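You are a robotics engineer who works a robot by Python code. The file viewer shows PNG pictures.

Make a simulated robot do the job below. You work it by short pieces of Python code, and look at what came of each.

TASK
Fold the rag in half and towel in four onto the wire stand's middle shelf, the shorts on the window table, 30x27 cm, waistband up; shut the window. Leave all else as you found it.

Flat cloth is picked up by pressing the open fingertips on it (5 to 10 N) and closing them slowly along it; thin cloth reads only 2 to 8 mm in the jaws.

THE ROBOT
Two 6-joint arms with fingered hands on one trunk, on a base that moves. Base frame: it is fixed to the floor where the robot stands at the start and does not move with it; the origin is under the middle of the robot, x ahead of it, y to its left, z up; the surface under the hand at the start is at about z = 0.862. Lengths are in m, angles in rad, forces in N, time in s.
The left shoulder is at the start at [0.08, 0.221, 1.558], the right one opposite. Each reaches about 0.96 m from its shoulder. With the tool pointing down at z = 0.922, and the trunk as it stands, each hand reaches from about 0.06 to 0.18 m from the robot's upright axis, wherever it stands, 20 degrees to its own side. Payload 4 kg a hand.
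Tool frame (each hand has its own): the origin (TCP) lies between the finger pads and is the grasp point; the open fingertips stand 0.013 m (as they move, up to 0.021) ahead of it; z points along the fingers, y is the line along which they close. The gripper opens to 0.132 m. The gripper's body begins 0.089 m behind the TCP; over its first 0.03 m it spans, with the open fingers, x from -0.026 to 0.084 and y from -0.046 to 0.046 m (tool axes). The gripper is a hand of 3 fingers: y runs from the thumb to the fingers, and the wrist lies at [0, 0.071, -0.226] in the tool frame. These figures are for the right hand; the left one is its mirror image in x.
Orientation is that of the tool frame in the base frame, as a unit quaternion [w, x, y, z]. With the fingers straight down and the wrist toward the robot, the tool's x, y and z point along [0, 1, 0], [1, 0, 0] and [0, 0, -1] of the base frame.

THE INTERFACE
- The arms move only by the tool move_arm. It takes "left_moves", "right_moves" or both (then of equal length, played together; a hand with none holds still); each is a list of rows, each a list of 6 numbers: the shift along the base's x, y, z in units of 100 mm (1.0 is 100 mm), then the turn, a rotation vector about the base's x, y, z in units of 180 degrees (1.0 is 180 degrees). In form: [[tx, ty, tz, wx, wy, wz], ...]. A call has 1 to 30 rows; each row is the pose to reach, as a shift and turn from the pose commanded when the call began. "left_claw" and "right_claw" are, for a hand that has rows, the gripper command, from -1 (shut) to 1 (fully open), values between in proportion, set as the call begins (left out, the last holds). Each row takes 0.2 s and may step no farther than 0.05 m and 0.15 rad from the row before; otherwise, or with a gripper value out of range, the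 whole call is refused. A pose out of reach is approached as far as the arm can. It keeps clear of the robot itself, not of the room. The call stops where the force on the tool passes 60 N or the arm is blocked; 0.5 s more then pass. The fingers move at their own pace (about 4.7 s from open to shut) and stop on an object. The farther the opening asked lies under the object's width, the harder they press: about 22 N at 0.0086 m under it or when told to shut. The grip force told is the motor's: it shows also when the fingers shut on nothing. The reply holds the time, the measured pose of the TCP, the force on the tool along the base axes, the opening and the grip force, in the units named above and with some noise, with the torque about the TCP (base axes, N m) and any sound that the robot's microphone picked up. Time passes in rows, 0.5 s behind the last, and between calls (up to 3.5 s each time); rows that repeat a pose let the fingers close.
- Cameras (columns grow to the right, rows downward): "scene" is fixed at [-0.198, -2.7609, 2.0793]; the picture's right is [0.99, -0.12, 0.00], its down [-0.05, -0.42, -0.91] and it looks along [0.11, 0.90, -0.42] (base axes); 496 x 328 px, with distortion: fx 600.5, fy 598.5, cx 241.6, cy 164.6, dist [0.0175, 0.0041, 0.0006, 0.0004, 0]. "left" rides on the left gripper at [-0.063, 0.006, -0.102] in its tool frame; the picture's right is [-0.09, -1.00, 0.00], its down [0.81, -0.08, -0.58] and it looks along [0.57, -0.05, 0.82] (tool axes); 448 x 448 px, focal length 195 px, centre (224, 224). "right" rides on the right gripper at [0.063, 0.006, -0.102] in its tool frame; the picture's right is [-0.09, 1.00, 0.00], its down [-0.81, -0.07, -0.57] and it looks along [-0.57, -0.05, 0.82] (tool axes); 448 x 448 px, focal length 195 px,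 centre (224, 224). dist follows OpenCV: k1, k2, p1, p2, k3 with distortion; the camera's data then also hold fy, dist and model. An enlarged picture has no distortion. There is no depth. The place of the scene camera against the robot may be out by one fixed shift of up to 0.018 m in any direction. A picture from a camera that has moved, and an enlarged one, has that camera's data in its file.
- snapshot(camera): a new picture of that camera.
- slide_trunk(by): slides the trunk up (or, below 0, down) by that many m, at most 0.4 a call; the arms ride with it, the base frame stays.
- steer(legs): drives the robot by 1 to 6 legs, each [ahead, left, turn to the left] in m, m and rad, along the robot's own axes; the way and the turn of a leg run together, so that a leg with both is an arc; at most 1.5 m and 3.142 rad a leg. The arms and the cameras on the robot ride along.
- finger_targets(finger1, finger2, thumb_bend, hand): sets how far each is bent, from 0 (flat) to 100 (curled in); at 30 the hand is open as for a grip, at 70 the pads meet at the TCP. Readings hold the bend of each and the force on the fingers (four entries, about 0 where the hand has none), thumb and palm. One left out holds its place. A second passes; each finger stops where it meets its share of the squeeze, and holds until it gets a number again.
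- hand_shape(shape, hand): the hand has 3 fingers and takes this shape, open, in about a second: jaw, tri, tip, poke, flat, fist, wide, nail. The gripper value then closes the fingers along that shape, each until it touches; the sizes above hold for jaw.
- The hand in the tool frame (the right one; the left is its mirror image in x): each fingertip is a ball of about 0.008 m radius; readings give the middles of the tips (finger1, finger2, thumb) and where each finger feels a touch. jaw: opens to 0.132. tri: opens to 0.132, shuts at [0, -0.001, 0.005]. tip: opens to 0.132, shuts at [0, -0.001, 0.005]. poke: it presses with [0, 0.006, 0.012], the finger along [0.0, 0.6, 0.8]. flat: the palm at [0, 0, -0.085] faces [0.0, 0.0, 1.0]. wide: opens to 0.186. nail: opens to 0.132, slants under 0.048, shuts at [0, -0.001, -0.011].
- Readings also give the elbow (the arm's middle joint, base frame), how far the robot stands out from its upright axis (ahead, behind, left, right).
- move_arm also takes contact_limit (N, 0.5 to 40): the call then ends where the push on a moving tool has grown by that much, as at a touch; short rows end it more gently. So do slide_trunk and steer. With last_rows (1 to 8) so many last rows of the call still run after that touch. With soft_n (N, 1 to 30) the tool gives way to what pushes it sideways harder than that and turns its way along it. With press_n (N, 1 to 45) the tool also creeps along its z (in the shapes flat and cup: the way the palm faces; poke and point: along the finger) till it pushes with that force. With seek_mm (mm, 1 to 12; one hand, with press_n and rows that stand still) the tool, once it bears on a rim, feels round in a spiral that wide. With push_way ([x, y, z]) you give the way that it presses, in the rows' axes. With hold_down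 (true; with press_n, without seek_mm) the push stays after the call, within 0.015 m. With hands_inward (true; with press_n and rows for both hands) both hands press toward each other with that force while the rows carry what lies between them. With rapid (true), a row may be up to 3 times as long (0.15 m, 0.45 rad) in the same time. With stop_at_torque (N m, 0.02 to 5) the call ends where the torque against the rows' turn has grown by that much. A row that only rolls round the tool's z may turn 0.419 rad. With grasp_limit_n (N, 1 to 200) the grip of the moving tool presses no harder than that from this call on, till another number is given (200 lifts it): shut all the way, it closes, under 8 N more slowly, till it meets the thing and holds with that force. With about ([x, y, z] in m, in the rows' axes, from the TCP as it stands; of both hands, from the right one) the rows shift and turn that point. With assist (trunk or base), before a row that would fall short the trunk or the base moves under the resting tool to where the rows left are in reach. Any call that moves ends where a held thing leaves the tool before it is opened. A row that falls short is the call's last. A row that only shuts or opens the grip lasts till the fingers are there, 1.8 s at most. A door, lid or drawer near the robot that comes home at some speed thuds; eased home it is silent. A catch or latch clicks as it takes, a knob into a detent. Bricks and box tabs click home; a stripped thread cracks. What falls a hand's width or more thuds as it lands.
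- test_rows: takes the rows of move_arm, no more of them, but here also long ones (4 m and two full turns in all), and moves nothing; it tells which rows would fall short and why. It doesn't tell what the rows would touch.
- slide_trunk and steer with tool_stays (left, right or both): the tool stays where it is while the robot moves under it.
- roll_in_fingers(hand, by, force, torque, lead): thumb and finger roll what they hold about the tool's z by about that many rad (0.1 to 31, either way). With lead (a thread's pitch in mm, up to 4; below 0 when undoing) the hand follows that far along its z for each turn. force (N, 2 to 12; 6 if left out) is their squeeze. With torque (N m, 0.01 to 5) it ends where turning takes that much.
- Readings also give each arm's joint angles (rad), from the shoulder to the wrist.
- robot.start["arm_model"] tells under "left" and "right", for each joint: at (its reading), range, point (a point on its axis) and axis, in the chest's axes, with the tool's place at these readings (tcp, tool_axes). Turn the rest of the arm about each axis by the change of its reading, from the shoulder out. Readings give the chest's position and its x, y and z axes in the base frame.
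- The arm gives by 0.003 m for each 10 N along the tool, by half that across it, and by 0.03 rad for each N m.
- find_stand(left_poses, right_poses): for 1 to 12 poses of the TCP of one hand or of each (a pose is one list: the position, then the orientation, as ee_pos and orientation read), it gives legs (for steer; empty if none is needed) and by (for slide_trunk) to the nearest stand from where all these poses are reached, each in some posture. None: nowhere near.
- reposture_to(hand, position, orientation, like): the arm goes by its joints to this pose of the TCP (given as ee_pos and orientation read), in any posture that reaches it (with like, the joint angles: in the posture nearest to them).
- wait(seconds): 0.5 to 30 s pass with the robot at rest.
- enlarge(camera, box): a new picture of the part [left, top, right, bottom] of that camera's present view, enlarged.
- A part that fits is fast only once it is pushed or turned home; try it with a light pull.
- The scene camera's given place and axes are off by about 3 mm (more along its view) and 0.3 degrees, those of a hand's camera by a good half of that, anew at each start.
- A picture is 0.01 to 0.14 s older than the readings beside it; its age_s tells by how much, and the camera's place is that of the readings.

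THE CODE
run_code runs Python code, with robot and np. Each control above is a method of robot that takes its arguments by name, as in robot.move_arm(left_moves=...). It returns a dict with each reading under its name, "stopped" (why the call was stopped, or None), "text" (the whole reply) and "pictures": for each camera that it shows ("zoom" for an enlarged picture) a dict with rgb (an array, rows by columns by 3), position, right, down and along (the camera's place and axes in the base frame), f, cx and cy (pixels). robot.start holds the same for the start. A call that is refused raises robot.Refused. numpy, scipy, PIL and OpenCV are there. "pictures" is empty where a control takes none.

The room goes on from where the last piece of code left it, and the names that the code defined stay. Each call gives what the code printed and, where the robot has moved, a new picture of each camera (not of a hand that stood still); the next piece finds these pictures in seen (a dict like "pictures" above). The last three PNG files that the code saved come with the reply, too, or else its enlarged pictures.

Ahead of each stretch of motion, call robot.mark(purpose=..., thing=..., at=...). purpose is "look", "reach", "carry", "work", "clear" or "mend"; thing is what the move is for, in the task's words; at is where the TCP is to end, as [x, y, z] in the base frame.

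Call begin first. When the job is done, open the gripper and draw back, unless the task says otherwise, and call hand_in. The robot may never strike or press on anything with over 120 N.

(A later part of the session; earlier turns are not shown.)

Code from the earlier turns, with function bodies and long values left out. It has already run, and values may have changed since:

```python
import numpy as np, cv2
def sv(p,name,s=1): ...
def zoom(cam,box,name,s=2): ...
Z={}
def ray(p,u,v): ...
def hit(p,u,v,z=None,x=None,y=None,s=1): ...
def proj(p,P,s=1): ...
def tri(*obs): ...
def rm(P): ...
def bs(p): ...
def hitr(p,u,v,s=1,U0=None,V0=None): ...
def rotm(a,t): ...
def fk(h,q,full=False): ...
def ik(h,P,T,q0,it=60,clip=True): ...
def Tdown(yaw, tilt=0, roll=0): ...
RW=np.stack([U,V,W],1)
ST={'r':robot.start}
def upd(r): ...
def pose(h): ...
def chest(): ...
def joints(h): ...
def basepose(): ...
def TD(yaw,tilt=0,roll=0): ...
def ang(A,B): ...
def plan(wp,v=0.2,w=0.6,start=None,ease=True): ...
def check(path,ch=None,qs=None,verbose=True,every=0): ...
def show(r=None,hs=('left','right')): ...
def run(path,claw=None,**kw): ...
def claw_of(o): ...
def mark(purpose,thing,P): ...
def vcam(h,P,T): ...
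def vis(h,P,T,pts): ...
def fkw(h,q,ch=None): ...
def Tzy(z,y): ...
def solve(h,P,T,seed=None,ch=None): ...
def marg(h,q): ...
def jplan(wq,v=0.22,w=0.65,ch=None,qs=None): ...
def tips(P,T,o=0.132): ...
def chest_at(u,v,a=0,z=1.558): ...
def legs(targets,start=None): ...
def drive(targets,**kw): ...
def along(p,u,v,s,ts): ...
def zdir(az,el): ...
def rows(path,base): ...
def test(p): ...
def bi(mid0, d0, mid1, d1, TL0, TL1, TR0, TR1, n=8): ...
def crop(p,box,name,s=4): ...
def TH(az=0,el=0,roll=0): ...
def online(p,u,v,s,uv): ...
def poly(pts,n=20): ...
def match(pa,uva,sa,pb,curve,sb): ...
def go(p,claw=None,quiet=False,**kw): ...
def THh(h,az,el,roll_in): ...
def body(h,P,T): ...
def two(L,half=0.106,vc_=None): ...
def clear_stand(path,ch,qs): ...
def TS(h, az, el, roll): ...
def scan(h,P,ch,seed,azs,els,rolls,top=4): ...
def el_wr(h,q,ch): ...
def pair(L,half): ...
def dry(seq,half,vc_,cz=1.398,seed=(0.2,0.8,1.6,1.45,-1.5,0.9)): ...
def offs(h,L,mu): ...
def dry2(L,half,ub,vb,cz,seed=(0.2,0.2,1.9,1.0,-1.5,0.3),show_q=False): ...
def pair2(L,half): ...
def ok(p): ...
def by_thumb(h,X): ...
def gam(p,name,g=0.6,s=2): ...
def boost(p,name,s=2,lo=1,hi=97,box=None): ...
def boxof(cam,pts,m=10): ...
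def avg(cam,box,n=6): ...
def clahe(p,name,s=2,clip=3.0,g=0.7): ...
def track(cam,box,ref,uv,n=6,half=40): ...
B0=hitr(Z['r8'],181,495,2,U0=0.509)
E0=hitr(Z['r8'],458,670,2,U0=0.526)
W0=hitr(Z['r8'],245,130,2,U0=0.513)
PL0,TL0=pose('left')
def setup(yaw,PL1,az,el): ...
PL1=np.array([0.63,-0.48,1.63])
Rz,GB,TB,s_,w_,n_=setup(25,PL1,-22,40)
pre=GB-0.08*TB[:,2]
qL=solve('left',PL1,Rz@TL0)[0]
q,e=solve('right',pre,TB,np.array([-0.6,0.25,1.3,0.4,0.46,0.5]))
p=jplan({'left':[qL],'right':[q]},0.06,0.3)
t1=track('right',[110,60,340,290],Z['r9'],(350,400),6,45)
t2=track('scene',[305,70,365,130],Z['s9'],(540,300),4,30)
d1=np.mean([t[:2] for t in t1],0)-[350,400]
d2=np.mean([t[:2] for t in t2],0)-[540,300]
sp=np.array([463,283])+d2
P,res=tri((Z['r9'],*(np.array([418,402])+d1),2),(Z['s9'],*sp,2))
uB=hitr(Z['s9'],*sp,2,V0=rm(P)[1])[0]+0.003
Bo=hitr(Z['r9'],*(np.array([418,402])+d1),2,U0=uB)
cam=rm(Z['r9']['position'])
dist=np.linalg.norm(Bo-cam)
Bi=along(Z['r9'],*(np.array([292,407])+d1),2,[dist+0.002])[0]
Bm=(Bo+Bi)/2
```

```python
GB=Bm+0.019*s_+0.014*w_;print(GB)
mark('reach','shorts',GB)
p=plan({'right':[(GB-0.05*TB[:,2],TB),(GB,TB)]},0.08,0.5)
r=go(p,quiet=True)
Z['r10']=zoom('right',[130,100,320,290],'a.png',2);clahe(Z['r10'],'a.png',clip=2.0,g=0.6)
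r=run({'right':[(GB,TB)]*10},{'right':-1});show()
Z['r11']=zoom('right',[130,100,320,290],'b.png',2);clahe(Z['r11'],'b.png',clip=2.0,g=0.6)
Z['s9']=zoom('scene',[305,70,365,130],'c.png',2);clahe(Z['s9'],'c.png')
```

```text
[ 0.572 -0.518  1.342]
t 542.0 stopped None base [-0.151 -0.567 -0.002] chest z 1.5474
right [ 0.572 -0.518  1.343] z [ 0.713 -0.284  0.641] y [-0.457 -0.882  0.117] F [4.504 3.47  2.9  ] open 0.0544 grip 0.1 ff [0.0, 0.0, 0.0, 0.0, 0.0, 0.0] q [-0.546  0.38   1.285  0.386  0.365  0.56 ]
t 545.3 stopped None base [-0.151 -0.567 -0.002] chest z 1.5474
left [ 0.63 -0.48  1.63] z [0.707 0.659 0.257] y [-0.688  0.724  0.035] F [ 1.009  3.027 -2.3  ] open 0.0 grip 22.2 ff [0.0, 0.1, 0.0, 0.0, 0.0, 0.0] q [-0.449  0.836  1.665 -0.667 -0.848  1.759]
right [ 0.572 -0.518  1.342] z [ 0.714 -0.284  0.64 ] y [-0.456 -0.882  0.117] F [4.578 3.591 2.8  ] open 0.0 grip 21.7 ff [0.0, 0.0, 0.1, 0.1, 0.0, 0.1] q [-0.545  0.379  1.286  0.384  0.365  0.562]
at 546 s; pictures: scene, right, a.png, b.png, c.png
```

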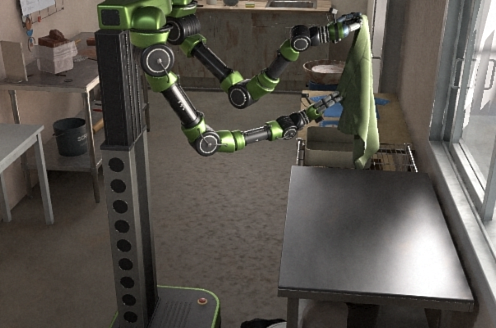

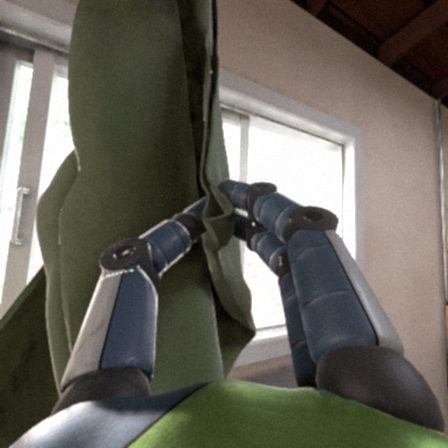

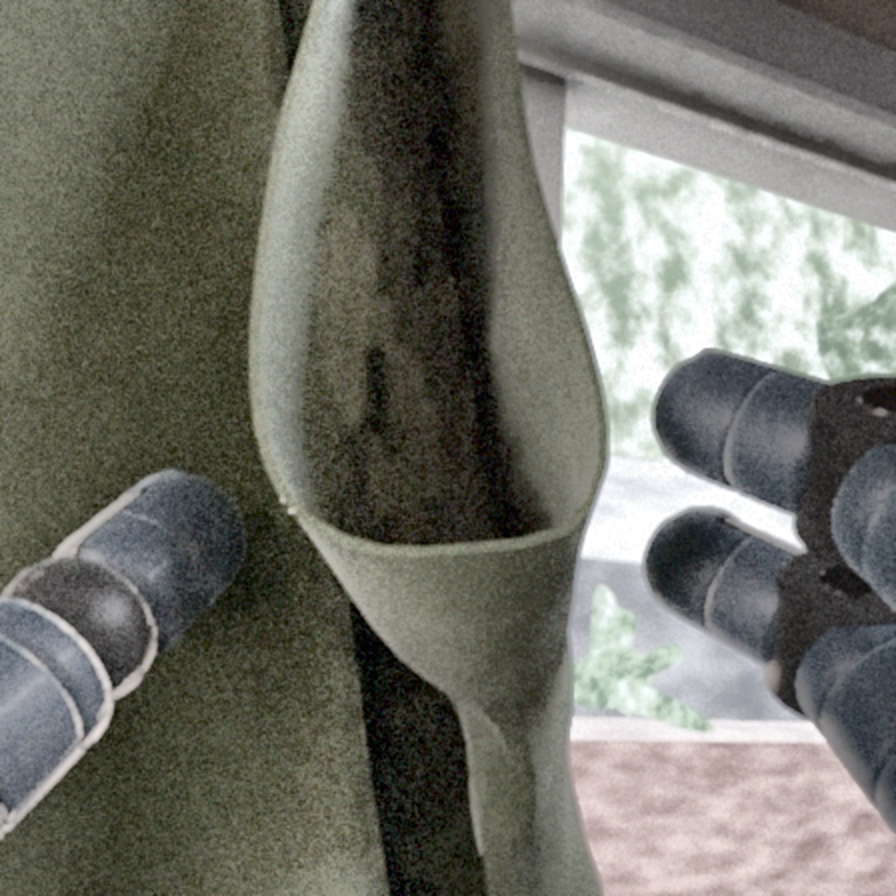

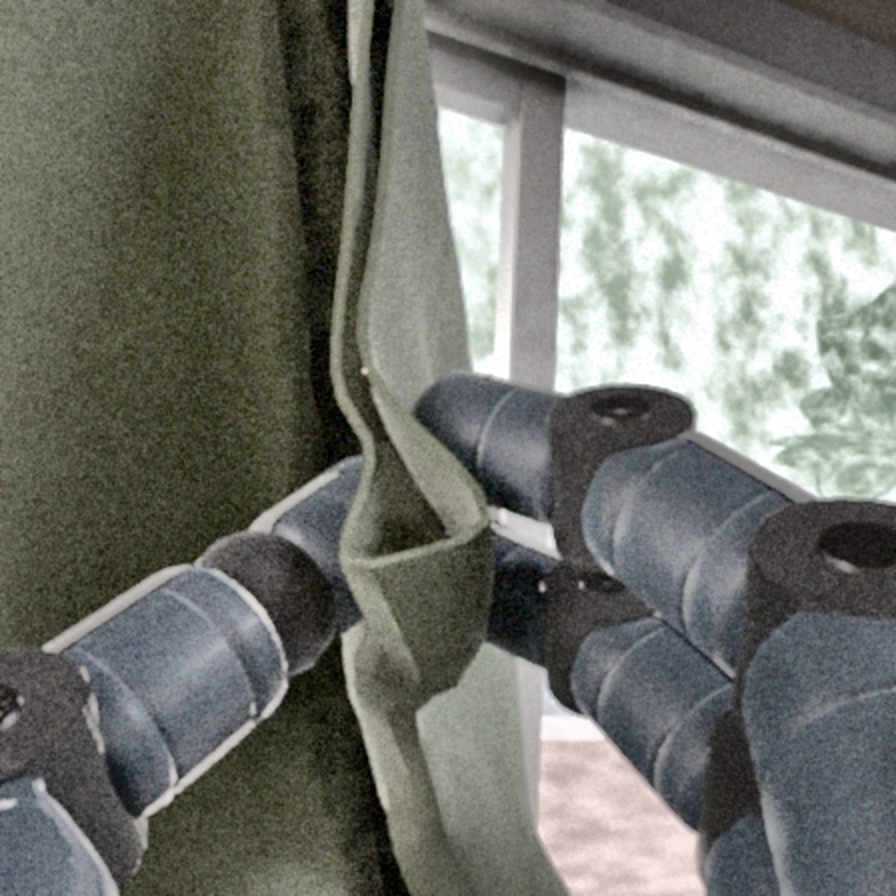

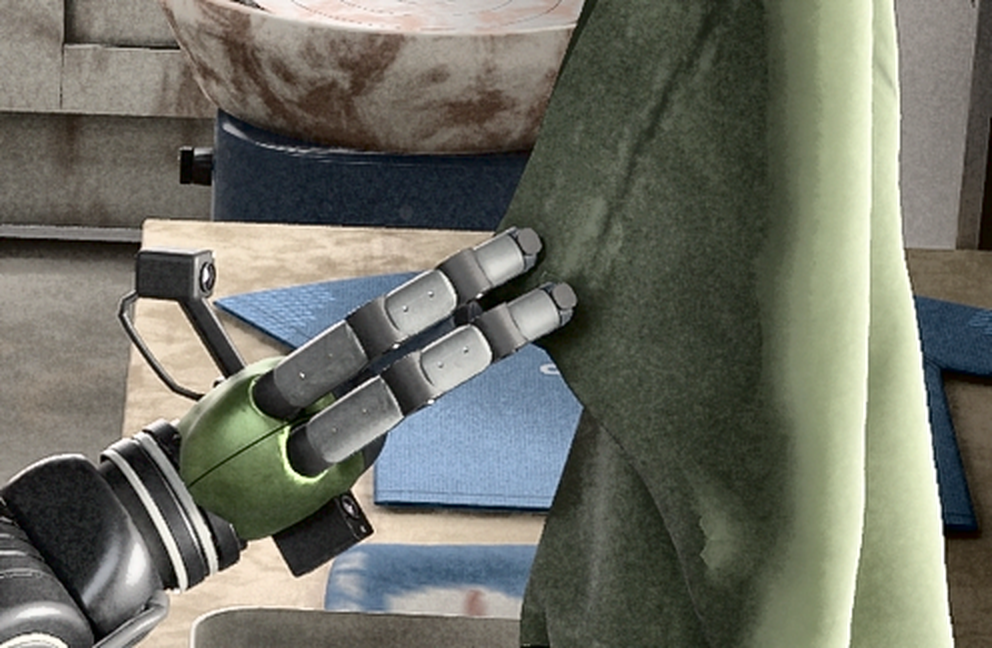

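```python
vb=basepose()[1]
QL=[solve('left',[0.63,-0.43,1.57],TS('left',-12,12,58))[0],solve('left',[0.64,vb+0.15,1.47],TS('left',14,8,24),np.array([0,0.5,1.9,0.4,-1.4,0.2]))[0]]
q2=solve('right',[0.64,vb-0.15,1.47],TS('right',38,8,68),np.array([0,0.5,1.9,1.3,-1.4,0.6]))[0]
q1=solve('right',[0.59,-0.62,1.38],TS('right',8,22,74),np.array([-0.3,0.4,1.6,1.0,-0.5,0.4]))[0];print(q1,q2,QL)
p=jplan({'left':QL,'right':[q1,q2]},0.12,0.5);c=check(p);o_=ok(p);print(o_)
D=[round(float(np.linalg.norm(a[0]-b[0])),3) for a,b in zip(p['left'],p['right'])];print(D);print(np.array([P for P,T in p['right'][::3]]),np.array([P for P,T in p['left'][::3]]))
```

```text
[-0.149  0.269  1.761  1.203 -0.716  0.113] [ 0.212  0.748  1.437  1.435 -1.607  0.229] [array([-0.16 ,  0.686,  1.938,  0.224, -1.24 ,  0.89 ]), array([ 0.023,  0.607,  1.852,  0.495, -1.47 ,  0.128])]
left 17 rows worst 0.0002 margin 0.54 jump 0.16 q [ 0.023  0.607  1.852  0.495 -1.471  0.128] elbow [ 0.176 -0.338  1.261] wrist [ 0.421 -0.333  1.502]
right 17 rows worst 0.0002 margin 0.40 jump 0.26 q [ 0.212  0.748  1.438  1.435 -1.607  0.229] elbow [ 0.207 -0.845  1.298] wrist [ 0.501 -0.909  1.465]
True
[0.295, 0.294, 0.293, 0.289, 0.283, 0.276, 0.27, 0.27, 0.274, 0.272, 0.265, 0.258, 0.257, 0.262, 0.275, 0.29, 0.3]
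[[ 0.576 -0.528  1.342]
 [ 0.599 -0.589  1.354]
 [ 0.596 -0.613  1.383]
 [ 0.593 -0.629  1.376]
 [ 0.611 -0.661  1.422]
 [ 0.636 -0.708  1.465]] [[ 0.631 -0.474  1.626]
 [ 0.637 -0.444  1.602]
 [ 0.633 -0.433  1.582]
 [ 0.635 -0.426  1.552]
 [ 0.634 -0.423  1.515]
 [ 0.639 -0.418  1.477]]
at 546 s; pictures: scene
```

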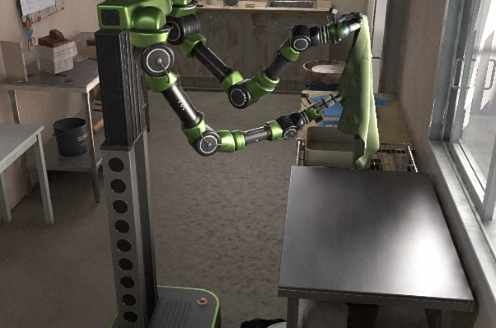

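```python
mark('work','shorts',[0.64,vb-0.15,1.47])
r=go(p,quiet=True)
Z['s']=zoom('scene',[290,35,410,200],'c.png',2);gam(Z['s'],'c.png',0.7)
Z['l']=zoom('left',[0,0,448,448],'a.png',2);gam(Z['l'],'a.png');Z['r']=zoom('right',[0,0,448,448],'b.png',2);gam(Z['r'],'b.png',0.7)
```

```text
t 550.3 stopped None base [-0.151 -0.567 -0.002] chest z 1.5474
left [ 0.64  -0.417  1.47 ] z [ 0.96  -0.243  0.139] y [-0.024  0.423  0.906] F [-0.194 -0.048 -0.8  ] open 0.0 grip 22.2 ff [0.0, 0.0, 0.1, 0.0, 0.1, 0.0] q [ 0.024  0.6    1.876  0.496 -1.484  0.131]
right [ 0.639 -0.717  1.47 ] z [0.784 0.605 0.144] y [ 0.525 -0.768  0.367] F [3.741 1.121 0.6  ] open 0.0 grip 21.6 ff [0.1, 0.0, 0.0, 0.0, 0.1, 0.1] q [ 0.213  0.731  1.475  1.436 -1.602  0.246]
at 553 s; pictures: scene, right, left, c.png, a.png, b.png
```

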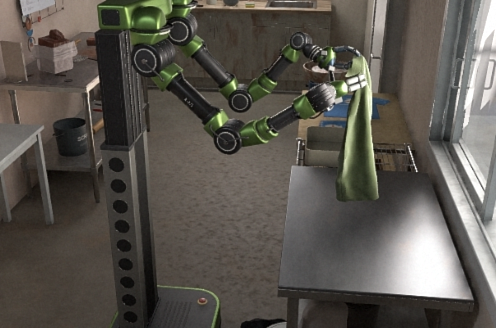

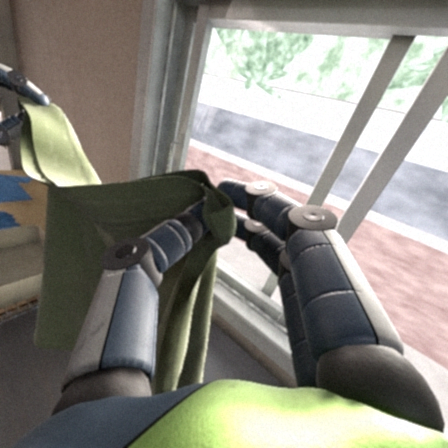

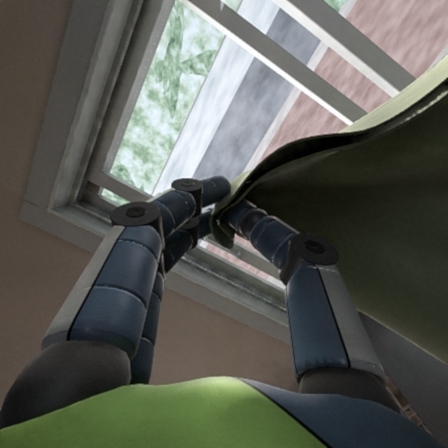

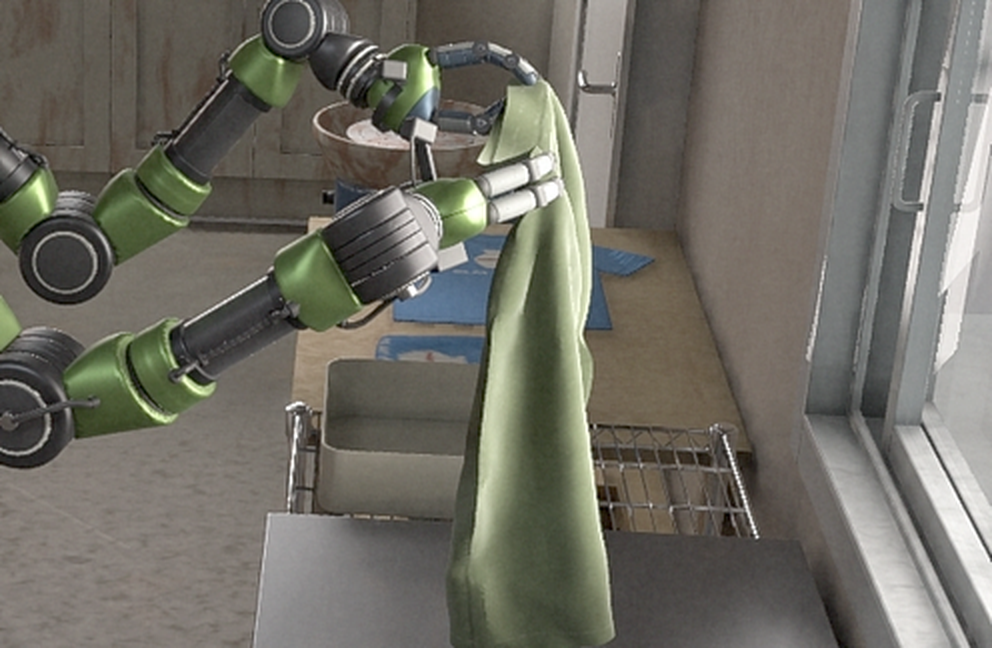

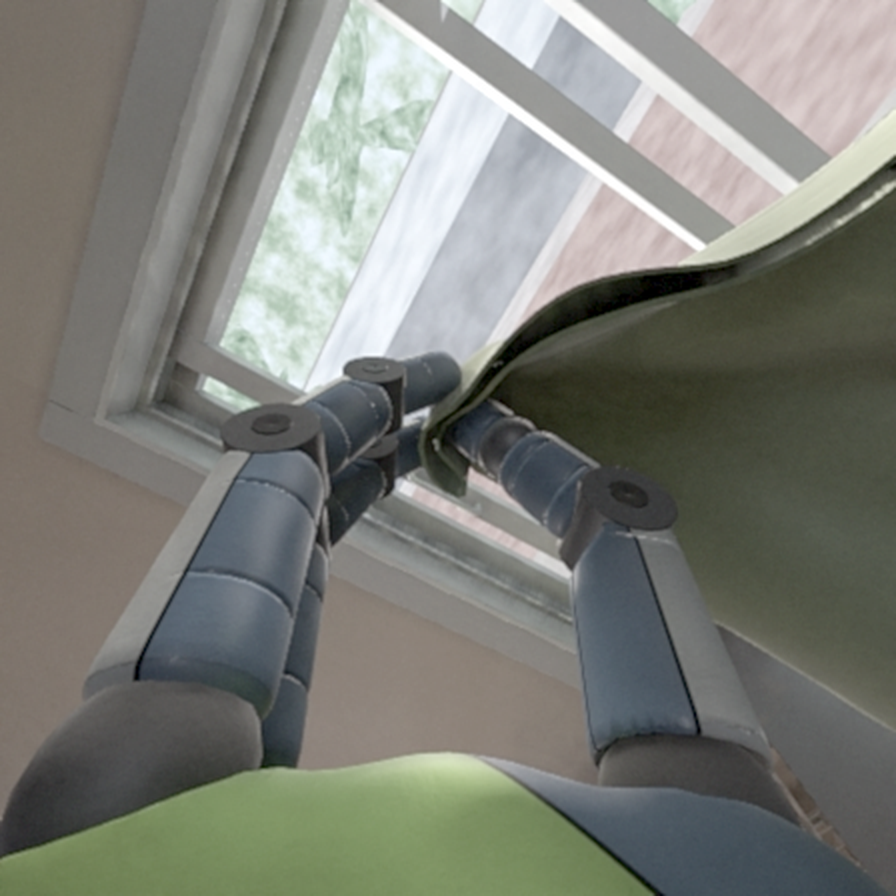

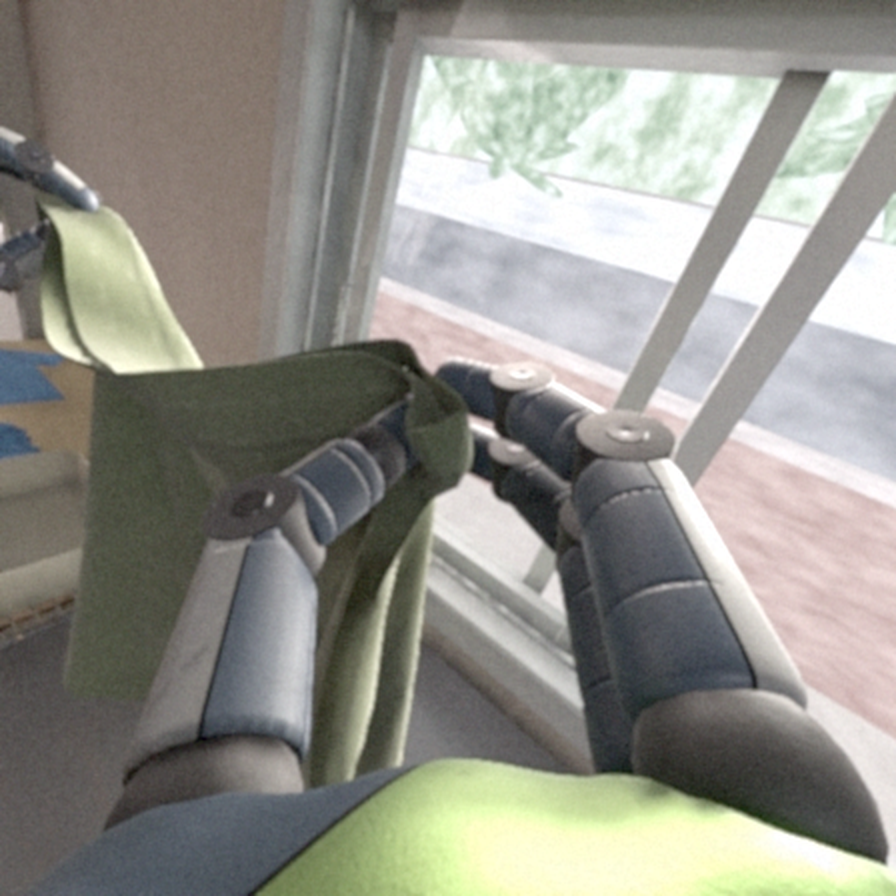

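```python
Z['s']=zoom('scene',[320,150,400,215],'c.png',2);gam(Z['s'],'c.png',0.7)
s=seen['scene']
for V0 in (-0.72,-0.76,-0.80): print(V0,hitr(s,337,199,1,V0=V0),hitr(s,378,199,1,V0=V0))
for uv in [(66,690),(150,697)]: print([tuple(np.round(x,3).tolist()) for x in along(Z['r'],*uv,2,[0.55,0.6,0.65,0.7])])
P,res=tri((Z['r'],95,366,2),(seen['scene'],338,84));print('waist middle',rm(P),res)
def pairT(L,half):
    return {'left':[([u,v+half,z],TS('left',*oL)) for u,v,z,oL,oR in L],'right':[([u,v-half,z],TS('right',*oR)) for u,v,z,oL,oR in L]}
def dry3(wp,ub,vb,cz,seed=(0.1,0.6,1.5,0.8,-1.4,0.2)):
    ch=chest_at(ub,vb,0,cz)
    for h in wp:
        out=[]
        for P,T in wp[h]:
            q,e=solve(h,np.array(P),T,np.array(seed),ch);out.append(round(float(marg(h,q).min() if e<1e-3 else -e),2))
        print(cz,h,out)
L=[(0.85,-0.66,1.36,(12,8,24),(24,8,52)),(0.78,-0.66,1.33,(12,6,24),(28,6,52)),(0.62,-0.66,1.22,(12,0,20),(35,2,48)),(0.47,-0.66,1.06,(12,-5,10),(40,-3,28)),(0.372,-0.66,0.915,(12,-12,0),(42,-12,0))]
for cz in (1.28,1.33,1.38): dry3(pairT(L,0.16),-0.125,-0.66,cz)
```

```text
-0.72 [ 0.582 -0.72   1.01 ] [ 0.731 -0.72   1.02 ]
-0.76 [ 0.579 -0.76   1.031] [ 0.726 -0.76   1.041]
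-0.8 [ 0.577 -0.8    1.053] [ 0.72  -0.8    1.062]
[(0.586, -0.449, 1.071), (0.59, -0.42, 1.03), (0.594, -0.391, 0.99), (0.598, -0.362, 0.95)]
[(0.634, -0.491, 1.051), (0.643, -0.466, 1.008), (0.651, -0.44, 0.966), (0.66, -0.415, 0.924)]
waist middle [ 0.563 -0.674  1.459] [0.0166, 0.0166]
1.28 left [0.79, 0.55, 0.23, 0.16, 0.16]
1.28 right [0.34, 0.52, 0.24, 0.11, 0.29]
1.33 left [0.83, 0.61, 0.34, 0.23, 0.28]
1.33 right [0.45, 0.55, 0.28, 0.2, 0.41]
1.38 left [0.88, 0.68, 0.45, 0.32, 0.42]
1.38 right [0.48, 0.59, 0.33, 0.29, 0.54]
at 557 s; pictures: c.png
```

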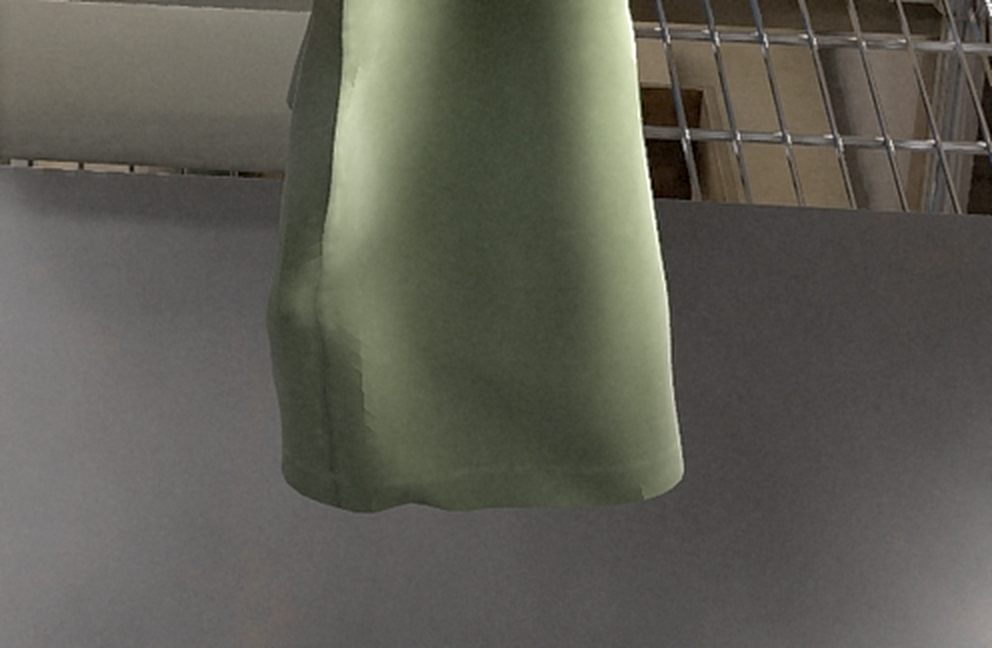

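```python
F0={h:RW.T@np.array(ST['r'][h+'_ft_force']) for h in ('left','right')}
wp=pairT([(0.65,vb,1.45,(8,-12,14),(62,0,72))],0.160)
p=plan(wp,0.06,0.35);check(p);o_=ok(p);print(o_)
if o_ is True:
    mark('work','shorts',wp['right'][0][0])
    r=go(p,quiet=True);r=upd(robot.wait(seconds=1.0));show()
    Z['s']=zoom('scene',[290,45,410,215],'c.png',2);gam(Z['s'],'c.png',0.7)
    Z['l']=zoom('left',[0,0,448,448],'a.png',2);gam(Z['l'],'a.png');Z['r']=zoom('right',[0,0,448,448],'b.png',2);gam(Z['r'],'b.png',0.7)
```

```text
left 8 rows worst 0.0001 margin 0.15 jump 0.06 q [-0.032  0.773  1.758  0.232 -1.861  0.172] elbow [ 0.221 -0.354  1.306] wrist [ 0.448 -0.361  1.564]
   right 7 err 0.011 [ 0.65  -0.727  1.45 ] q [ 0.249  1.121  0.716  1.478 -2.007 -0.045] elb [ 0.274 -0.873  1.418] wr [ 0.603 -0.958  1.472]
right 8 rows worst 0.0111 margin 0.00 jump 0.13 q [ 0.249  1.121  0.716  1.478 -2.007 -0.045] elbow [ 0.274 -0.873  1.418] wrist [ 0.603 -0.958  1.472]
True
Traceback (most recent call last):
  File "code183", line 6, in <module>
    r=go(p,quiet=True);r=upd(robot.wait(seconds=1.0));show()
  File "code69", line 4, in go
    if max(r_['err'] for r_ in res.values())>0.003: raise RuntimeError('own IK says short')
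                                                    ^^^^^^^^^^^^^^^^^^^^^^^^^^^^^^^^^^^^^^^
RuntimeError: own IK says short
at 561 s; pictures: scene
```

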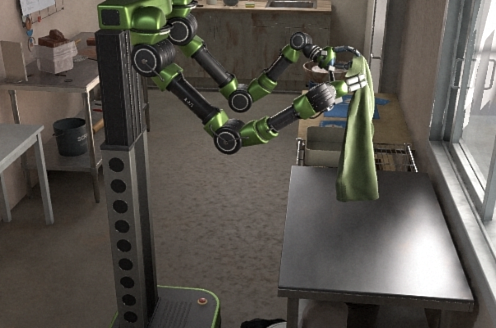

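```python
mark('carry','shorts',[0.85,-0.86,1.40])
r=drive([(-0.127,-0.68,0)])
r=upd(robot.slide_trunk(by=-0.20,tool_stays='both'));show()
VC=-0.70
wp=pairT([(0.845,VC,1.41,(12,6,22),(27,7,55))],0.159)
p=plan(wp,0.08,0.35);r=go(p)
r=upd(robot.wait(seconds=1.0));show()
Z['s']=zoom('scene',[340,70,460,240],'c.png',2);gam(Z['s'],'c.png',0.7)
Z['l']=zoom('left',[0,0,448,448],'a.png',2);gam(Z['l'],'a.png');Z['r']=zoom('right',[0,0,448,448],'b.png',2);gam(Z['r'],'b.png',0.7)
```

```text
t 566.8 stopped None base [-0.125 -0.678  0.   ] chest z 1.3502
left [ 0.663 -0.528  1.471] z [ 0.961 -0.238  0.14 ] y [-0.027  0.423  0.906] F [-0.121  0.073 -1.1  ] open 0.0 grip 21.9 ff [0.1, 0.1, 0.0, 0.0, 0.0, 0.0] q [ 0.024  1.037  1.792  0.508 -1.792  0.3  ]
right [ 0.664 -0.828  1.47 ] z [0.782 0.607 0.143] y [ 0.527 -0.766  0.367] F [3.764 1.024 1.   ] open 0.0 grip 22.1 ff [0.0, 0.1, 0.1, 0.0, 0.0, 0.0] q [ 0.211  1.084  1.449  1.452 -1.642  0.569]
left 14 rows worst 0.0000 margin 0.24 jump 0.09 q [-0.016  1.287  0.912  0.43  -1.249  0.045] elbow [ 0.325 -0.463  1.281] wrist [ 0.624 -0.467  1.452]
   right 13 err 0.004 [ 0.845 -0.859  1.41 ] q [ 0.162  1.537  0.281  1.201 -1.3   -0.216] elb [ 0.327 -0.959  1.375] wr [ 0.663 -1.013  1.422]
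right 14 rows worst 0.0036 margin 0.25 jump 0.22 q [ 0.162  1.537  0.281  1.201 -1.3   -0.216] elbow [ 0.327 -0.959  1.375] wrist [ 0.663 -1.013  1.422]
Traceback (most recent call last):
  File "code184", line 6, in <module>
    p=plan(wp,0.08,0.35);r=go(p)
                           ~~^^^
  File "code69", line 4, in go
    if max(r_['err'] for r_ in res.values())>0.003: raise RuntimeError('own IK says short')
                                                    ^^^^^^^^^^^^^^^^^^^^^^^^^^^^^^^^^^^^^^^
RuntimeError: own IK says short
at 567 s; pictures: scene, right, left
```

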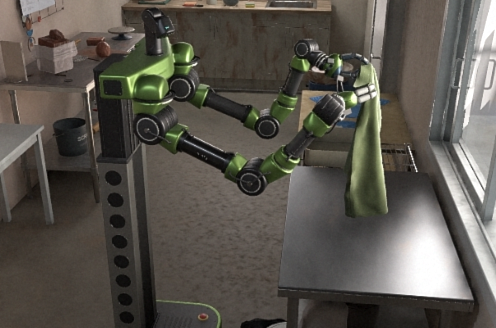

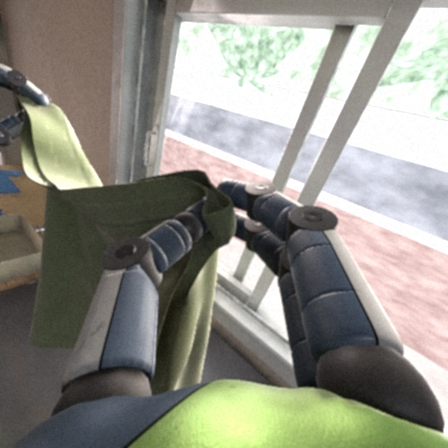

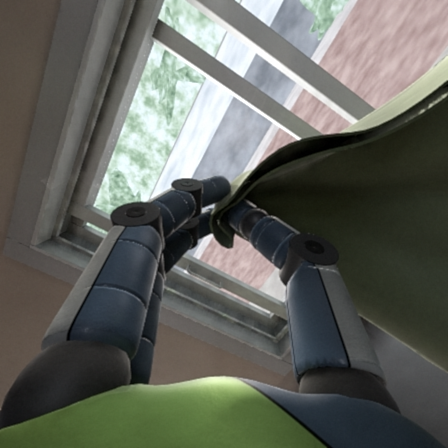

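```python
wp=pairT([(0.83,VC,1.41,(12,6,22),(26,7,52))],0.159)
p=plan(wp,0.08,0.35);r=go(p)
r=upd(robot.wait(seconds=1.0));show()
Z['s']=zoom('scene',[340,70,460,240],'c.png',2);gam(Z['s'],'c.png',0.7)
Z['l']=zoom('left',[0,0,448,448],'a.png',2);gam(Z['l'],'a.png');Z['r']=zoom('right',[0,0,448,448],'b.png',2);gam(Z['r'],'b.png',0.7)
```

```text
left 13 rows worst 0.0002 margin 0.24 jump 0.08 q [-0.017  1.237  1.025  0.422 -1.306  0.072] elbow [ 0.321 -0.463  1.263] wrist [ 0.609 -0.467  1.451]
right 13 rows worst 0.0000 margin 0.37 jump 0.09 q [ 0.16   1.382  0.623  1.118 -1.359 -0.066] elbow [ 0.326 -0.958  1.317] wrist [ 0.648 -1.01   1.426]
t 575.1 stopped None base [-0.125 -0.678  0.   ] chest z 1.3501
left [ 0.83  -0.541  1.409] z [ 0.973 -0.207  0.101] y [-0.014  0.386  0.922] F [-0.341 -0.289 -1.   ] open 0.0 grip 22.3 ff [0.0, 0.1, 0.1, 0.1, 0.0, 0.0] q [-0.017  1.222  1.068  0.419 -1.332  0.084]
right [ 0.83  -0.859  1.41 ] z [0.893 0.434 0.119] y [ 0.278 -0.74   0.613] F [3.814 1.242 0.6  ] open 0.0 grip 21.9 ff [0.0, 0.0, 0.0, 0.1, 0.1, 0.1] q [ 0.161  1.347  0.709  1.107 -1.379 -0.023]
t 576.4 stopped None base [-0.125 -0.678  0.   ] chest z 1.3501
left [ 0.83  -0.541  1.409] z [ 0.973 -0.207  0.101] y [-0.014  0.386  0.922] F [-0.268 -0.168 -0.9  ] open 0.0 grip 21.9 ff [0.1, 0.0, 0.1, 0.1, 0.1, 0.0] q [-0.017  1.222  1.068  0.419 -1.332  0.084]
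right [ 0.83  -0.859  1.41 ] z [0.893 0.434 0.119] y [ 0.278 -0.74   0.613] F [3.572 1.389 0.8  ] open 0.0 grip 21.8 ff [0.1, 0.0, 0.0, 0.1, 0.0, 0.0] q [ 0.161  1.347  0.709  1.107 -1.379 -0.023]
at 580 s; pictures: scene, right, left, c.png, a.png, b.png
```

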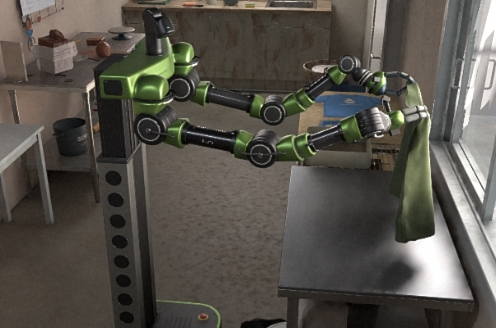

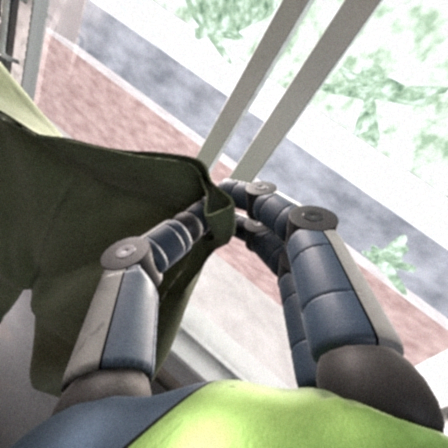

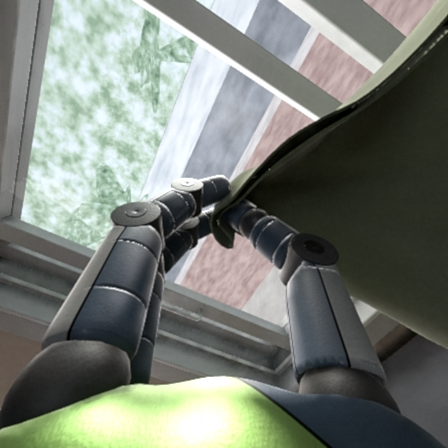

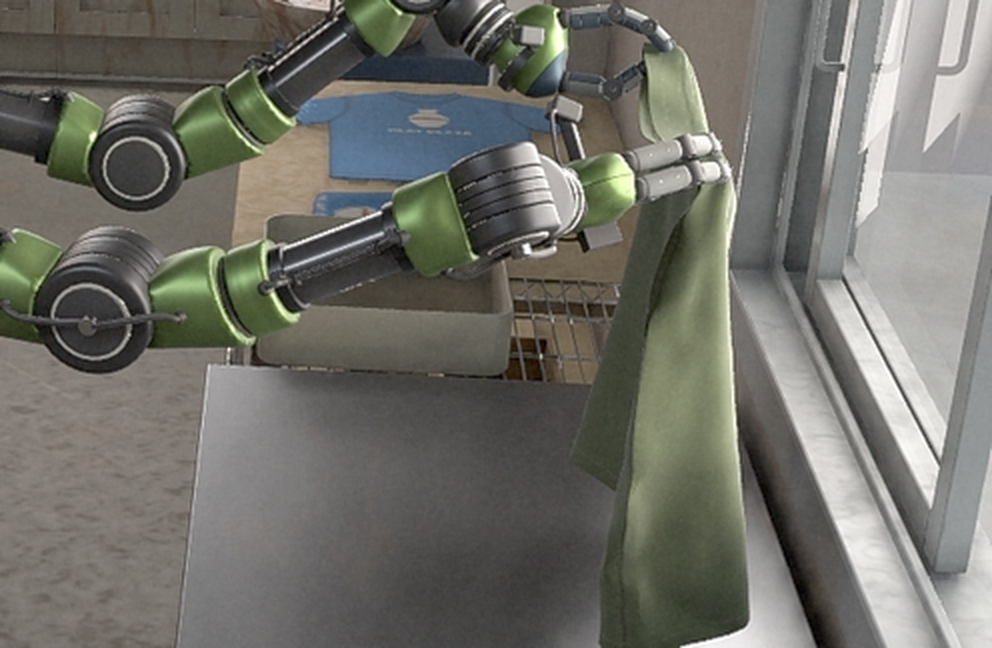

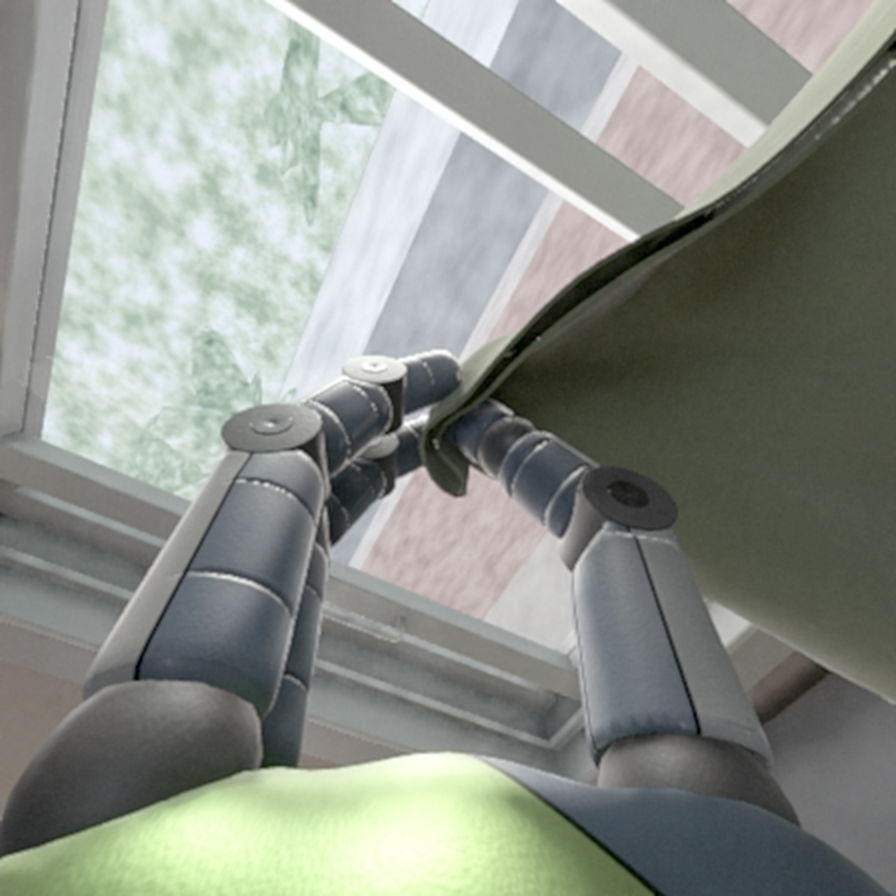

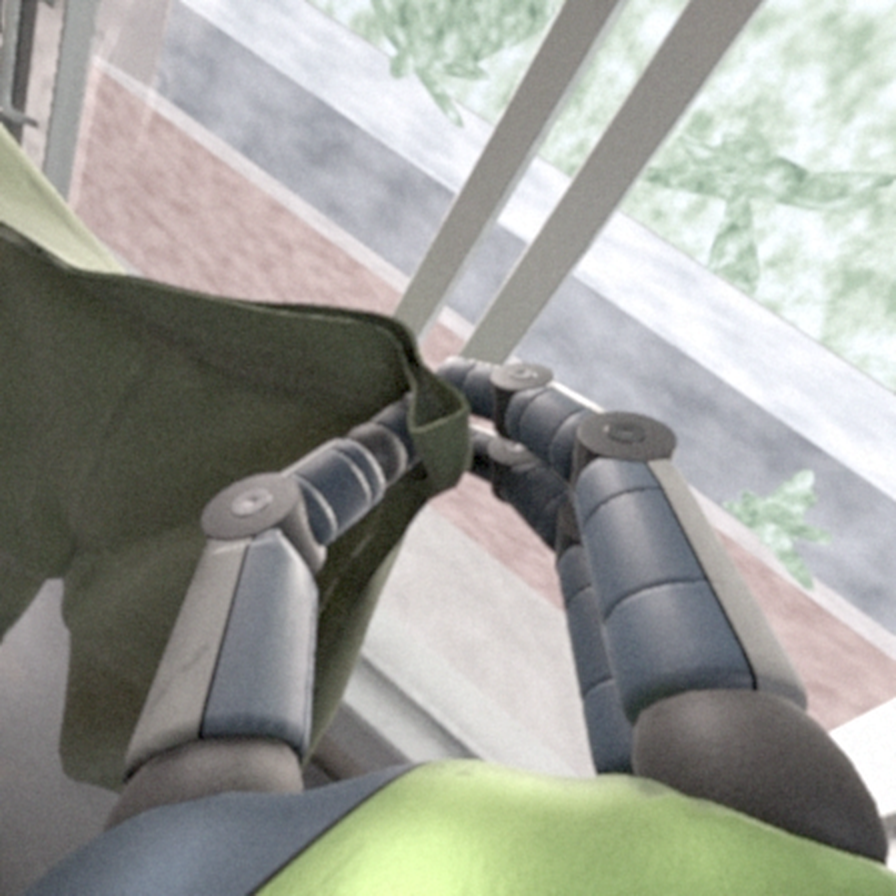

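```python
import inspect
print(pose('left'), pose('right'), basepose())
```

```text
(array([ 0.83 , -0.541,  1.409]), array([[ 0.23 , -0.014,  0.973],
       [ 0.899,  0.386, -0.207],
       [-0.373,  0.922,  0.101]])) (array([ 0.83 , -0.859,  1.41 ]), array([[-0.354,  0.278,  0.893],
       [ 0.514, -0.74 ,  0.434],
       [ 0.781,  0.613,  0.119]])) [-0.125 -0.678  0.   ]
at 580 s; pictures: none, as the robot has not moved
```

```python
s=robot.snapshot(camera='scene')['pictures']['scene']; sv(s,'a.png',2)
l=robot.snapshot(camera='left')['pictures']['left']; sv(l,'b.png',2)
r_=robot.snapshot(camera='right')['pictures']['right']; sv(r_,'c.png',2)
```

```text
at 580 s; pictures: a.png, b.png, c.png
```

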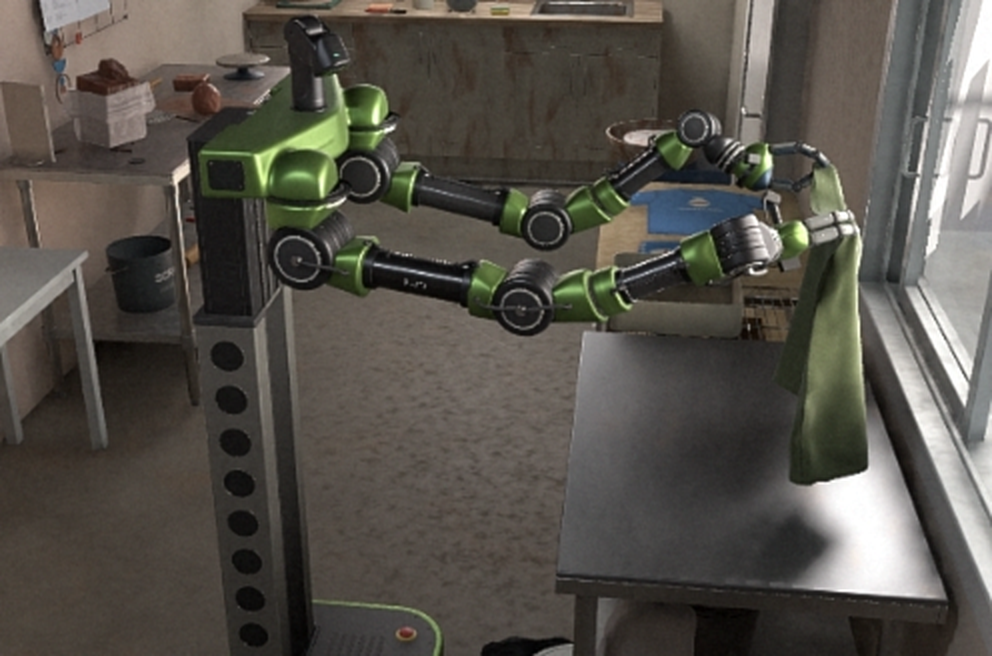

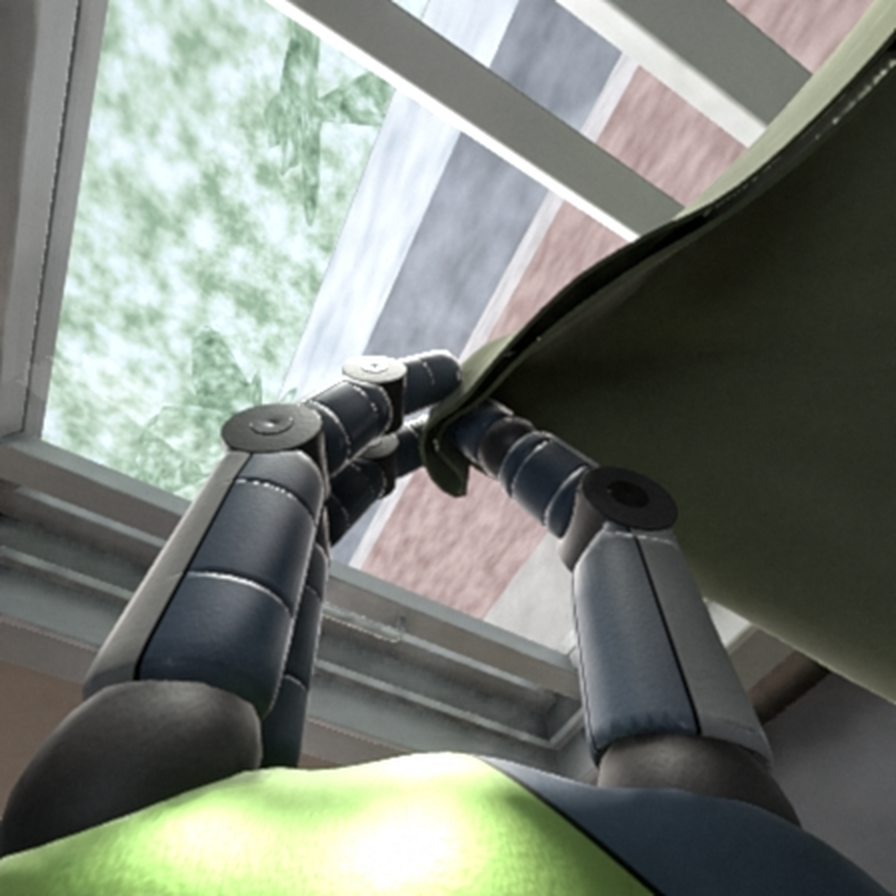

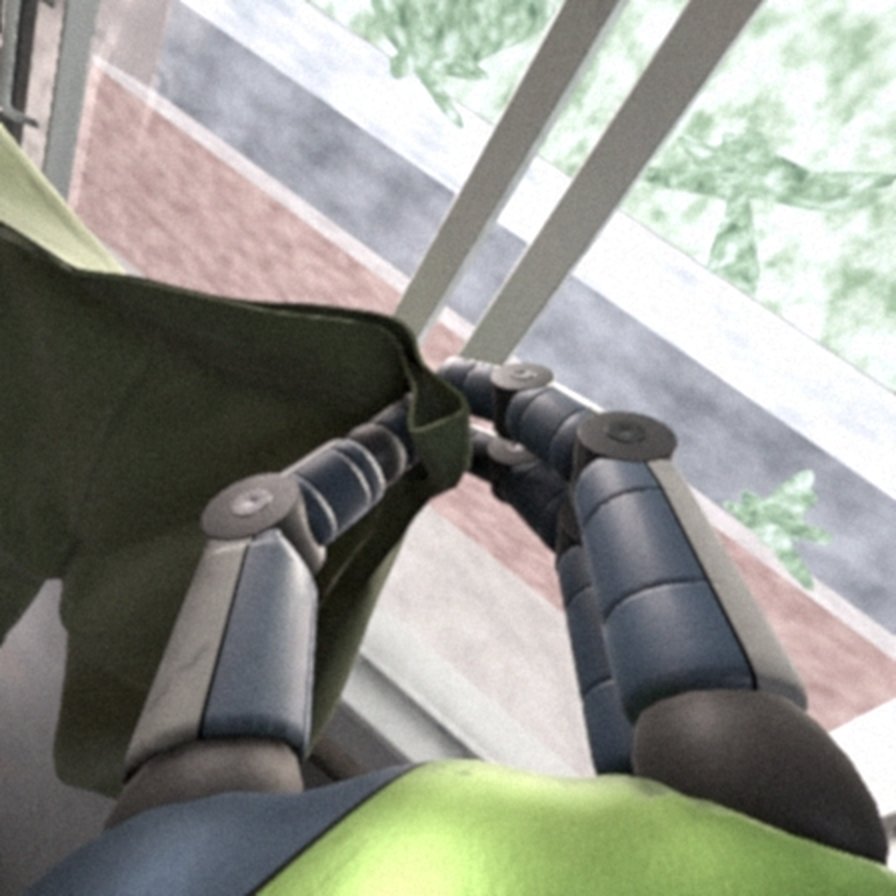

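```python
half=0.162
L=[(0.83,-0.715,1.365,(12,8,24),(26,8,52)),
   (0.78,-0.70,1.335,(12,8,24),(26,8,52)),
   (0.64,-0.665,1.24,(12,3,20),(34,2,48))]
p=plan(pairT(L,half),v=0.11,w=0.5)
print(ok(p)); 
mark('carry','shorts',[0.372,-0.66-half,0.915])
r=go(p)
z=zoom('scene',[290,90,470,300],'a.png',2)
```

```text
True
left 14 rows worst 0.0001 margin 0.43 jump 0.14 q [ 0.053  0.543  1.937  0.433 -1.576  0.108] elbow [ 0.181 -0.445  1.048] wrist [ 0.421 -0.432  1.295]
right 14 rows worst 0.0001 margin 0.32 jump 0.20 q [ 0.188  0.652  1.668  1.107 -1.685  0.148] elbow [ 0.209 -0.946  1.075] wrist [ 0.481 -0.998  1.28 ]
t 584.2 stopped None base [-0.125 -0.678  0.   ] chest z 1.3501
left [ 0.64  -0.503  1.241] z [ 0.977 -0.208  0.054] y [0.022 0.349 0.937] F [ 0.289 -0.341 -0.7  ] open 0.0 grip 21.8 ff [0.0, 0.0, 0.1, 0.1, 0.1, 0.1] q [ 0.054  0.539  1.95   0.438 -1.581  0.113]
right [ 0.639 -0.828  1.24 ] z [0.829 0.558 0.04 ] y [ 0.392 -0.631  0.67 ] F [3.911 1.266 1.2  ] open 0.0 grip 21.5 ff [0.0, 0.0, 0.0, 0.1, 0.0, 0.1] q [ 0.192  0.642  1.686  1.112 -1.684  0.15 ]
at 584 s; pictures: scene, right, left, a.png
```

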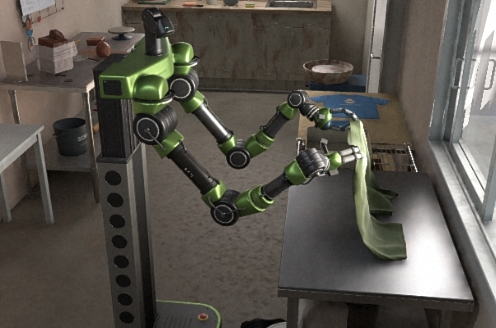

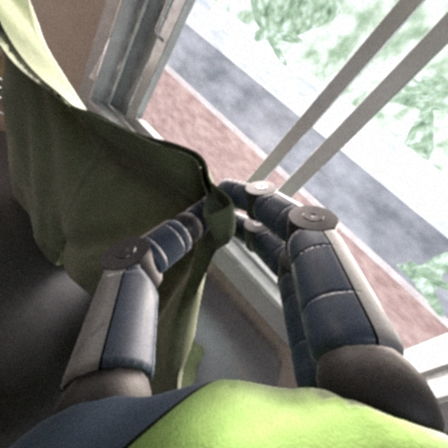

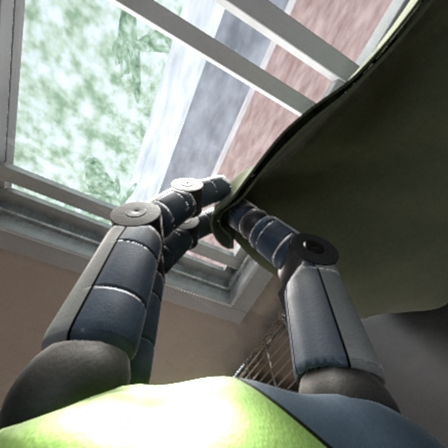

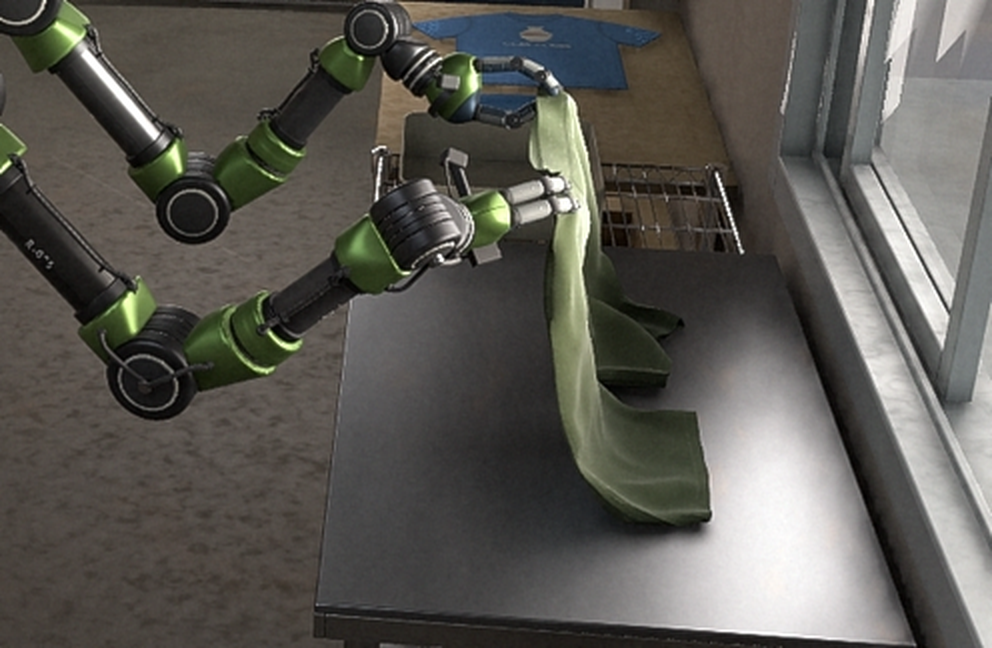

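```python
z=avg('scene',[345,170,425,270],6); gam(z,'a.png',0.6); Z['s_l1']=z
print(z['rgb'].shape)
```

```text
(324, 496, 3)
at 584 s; pictures: a.png
```

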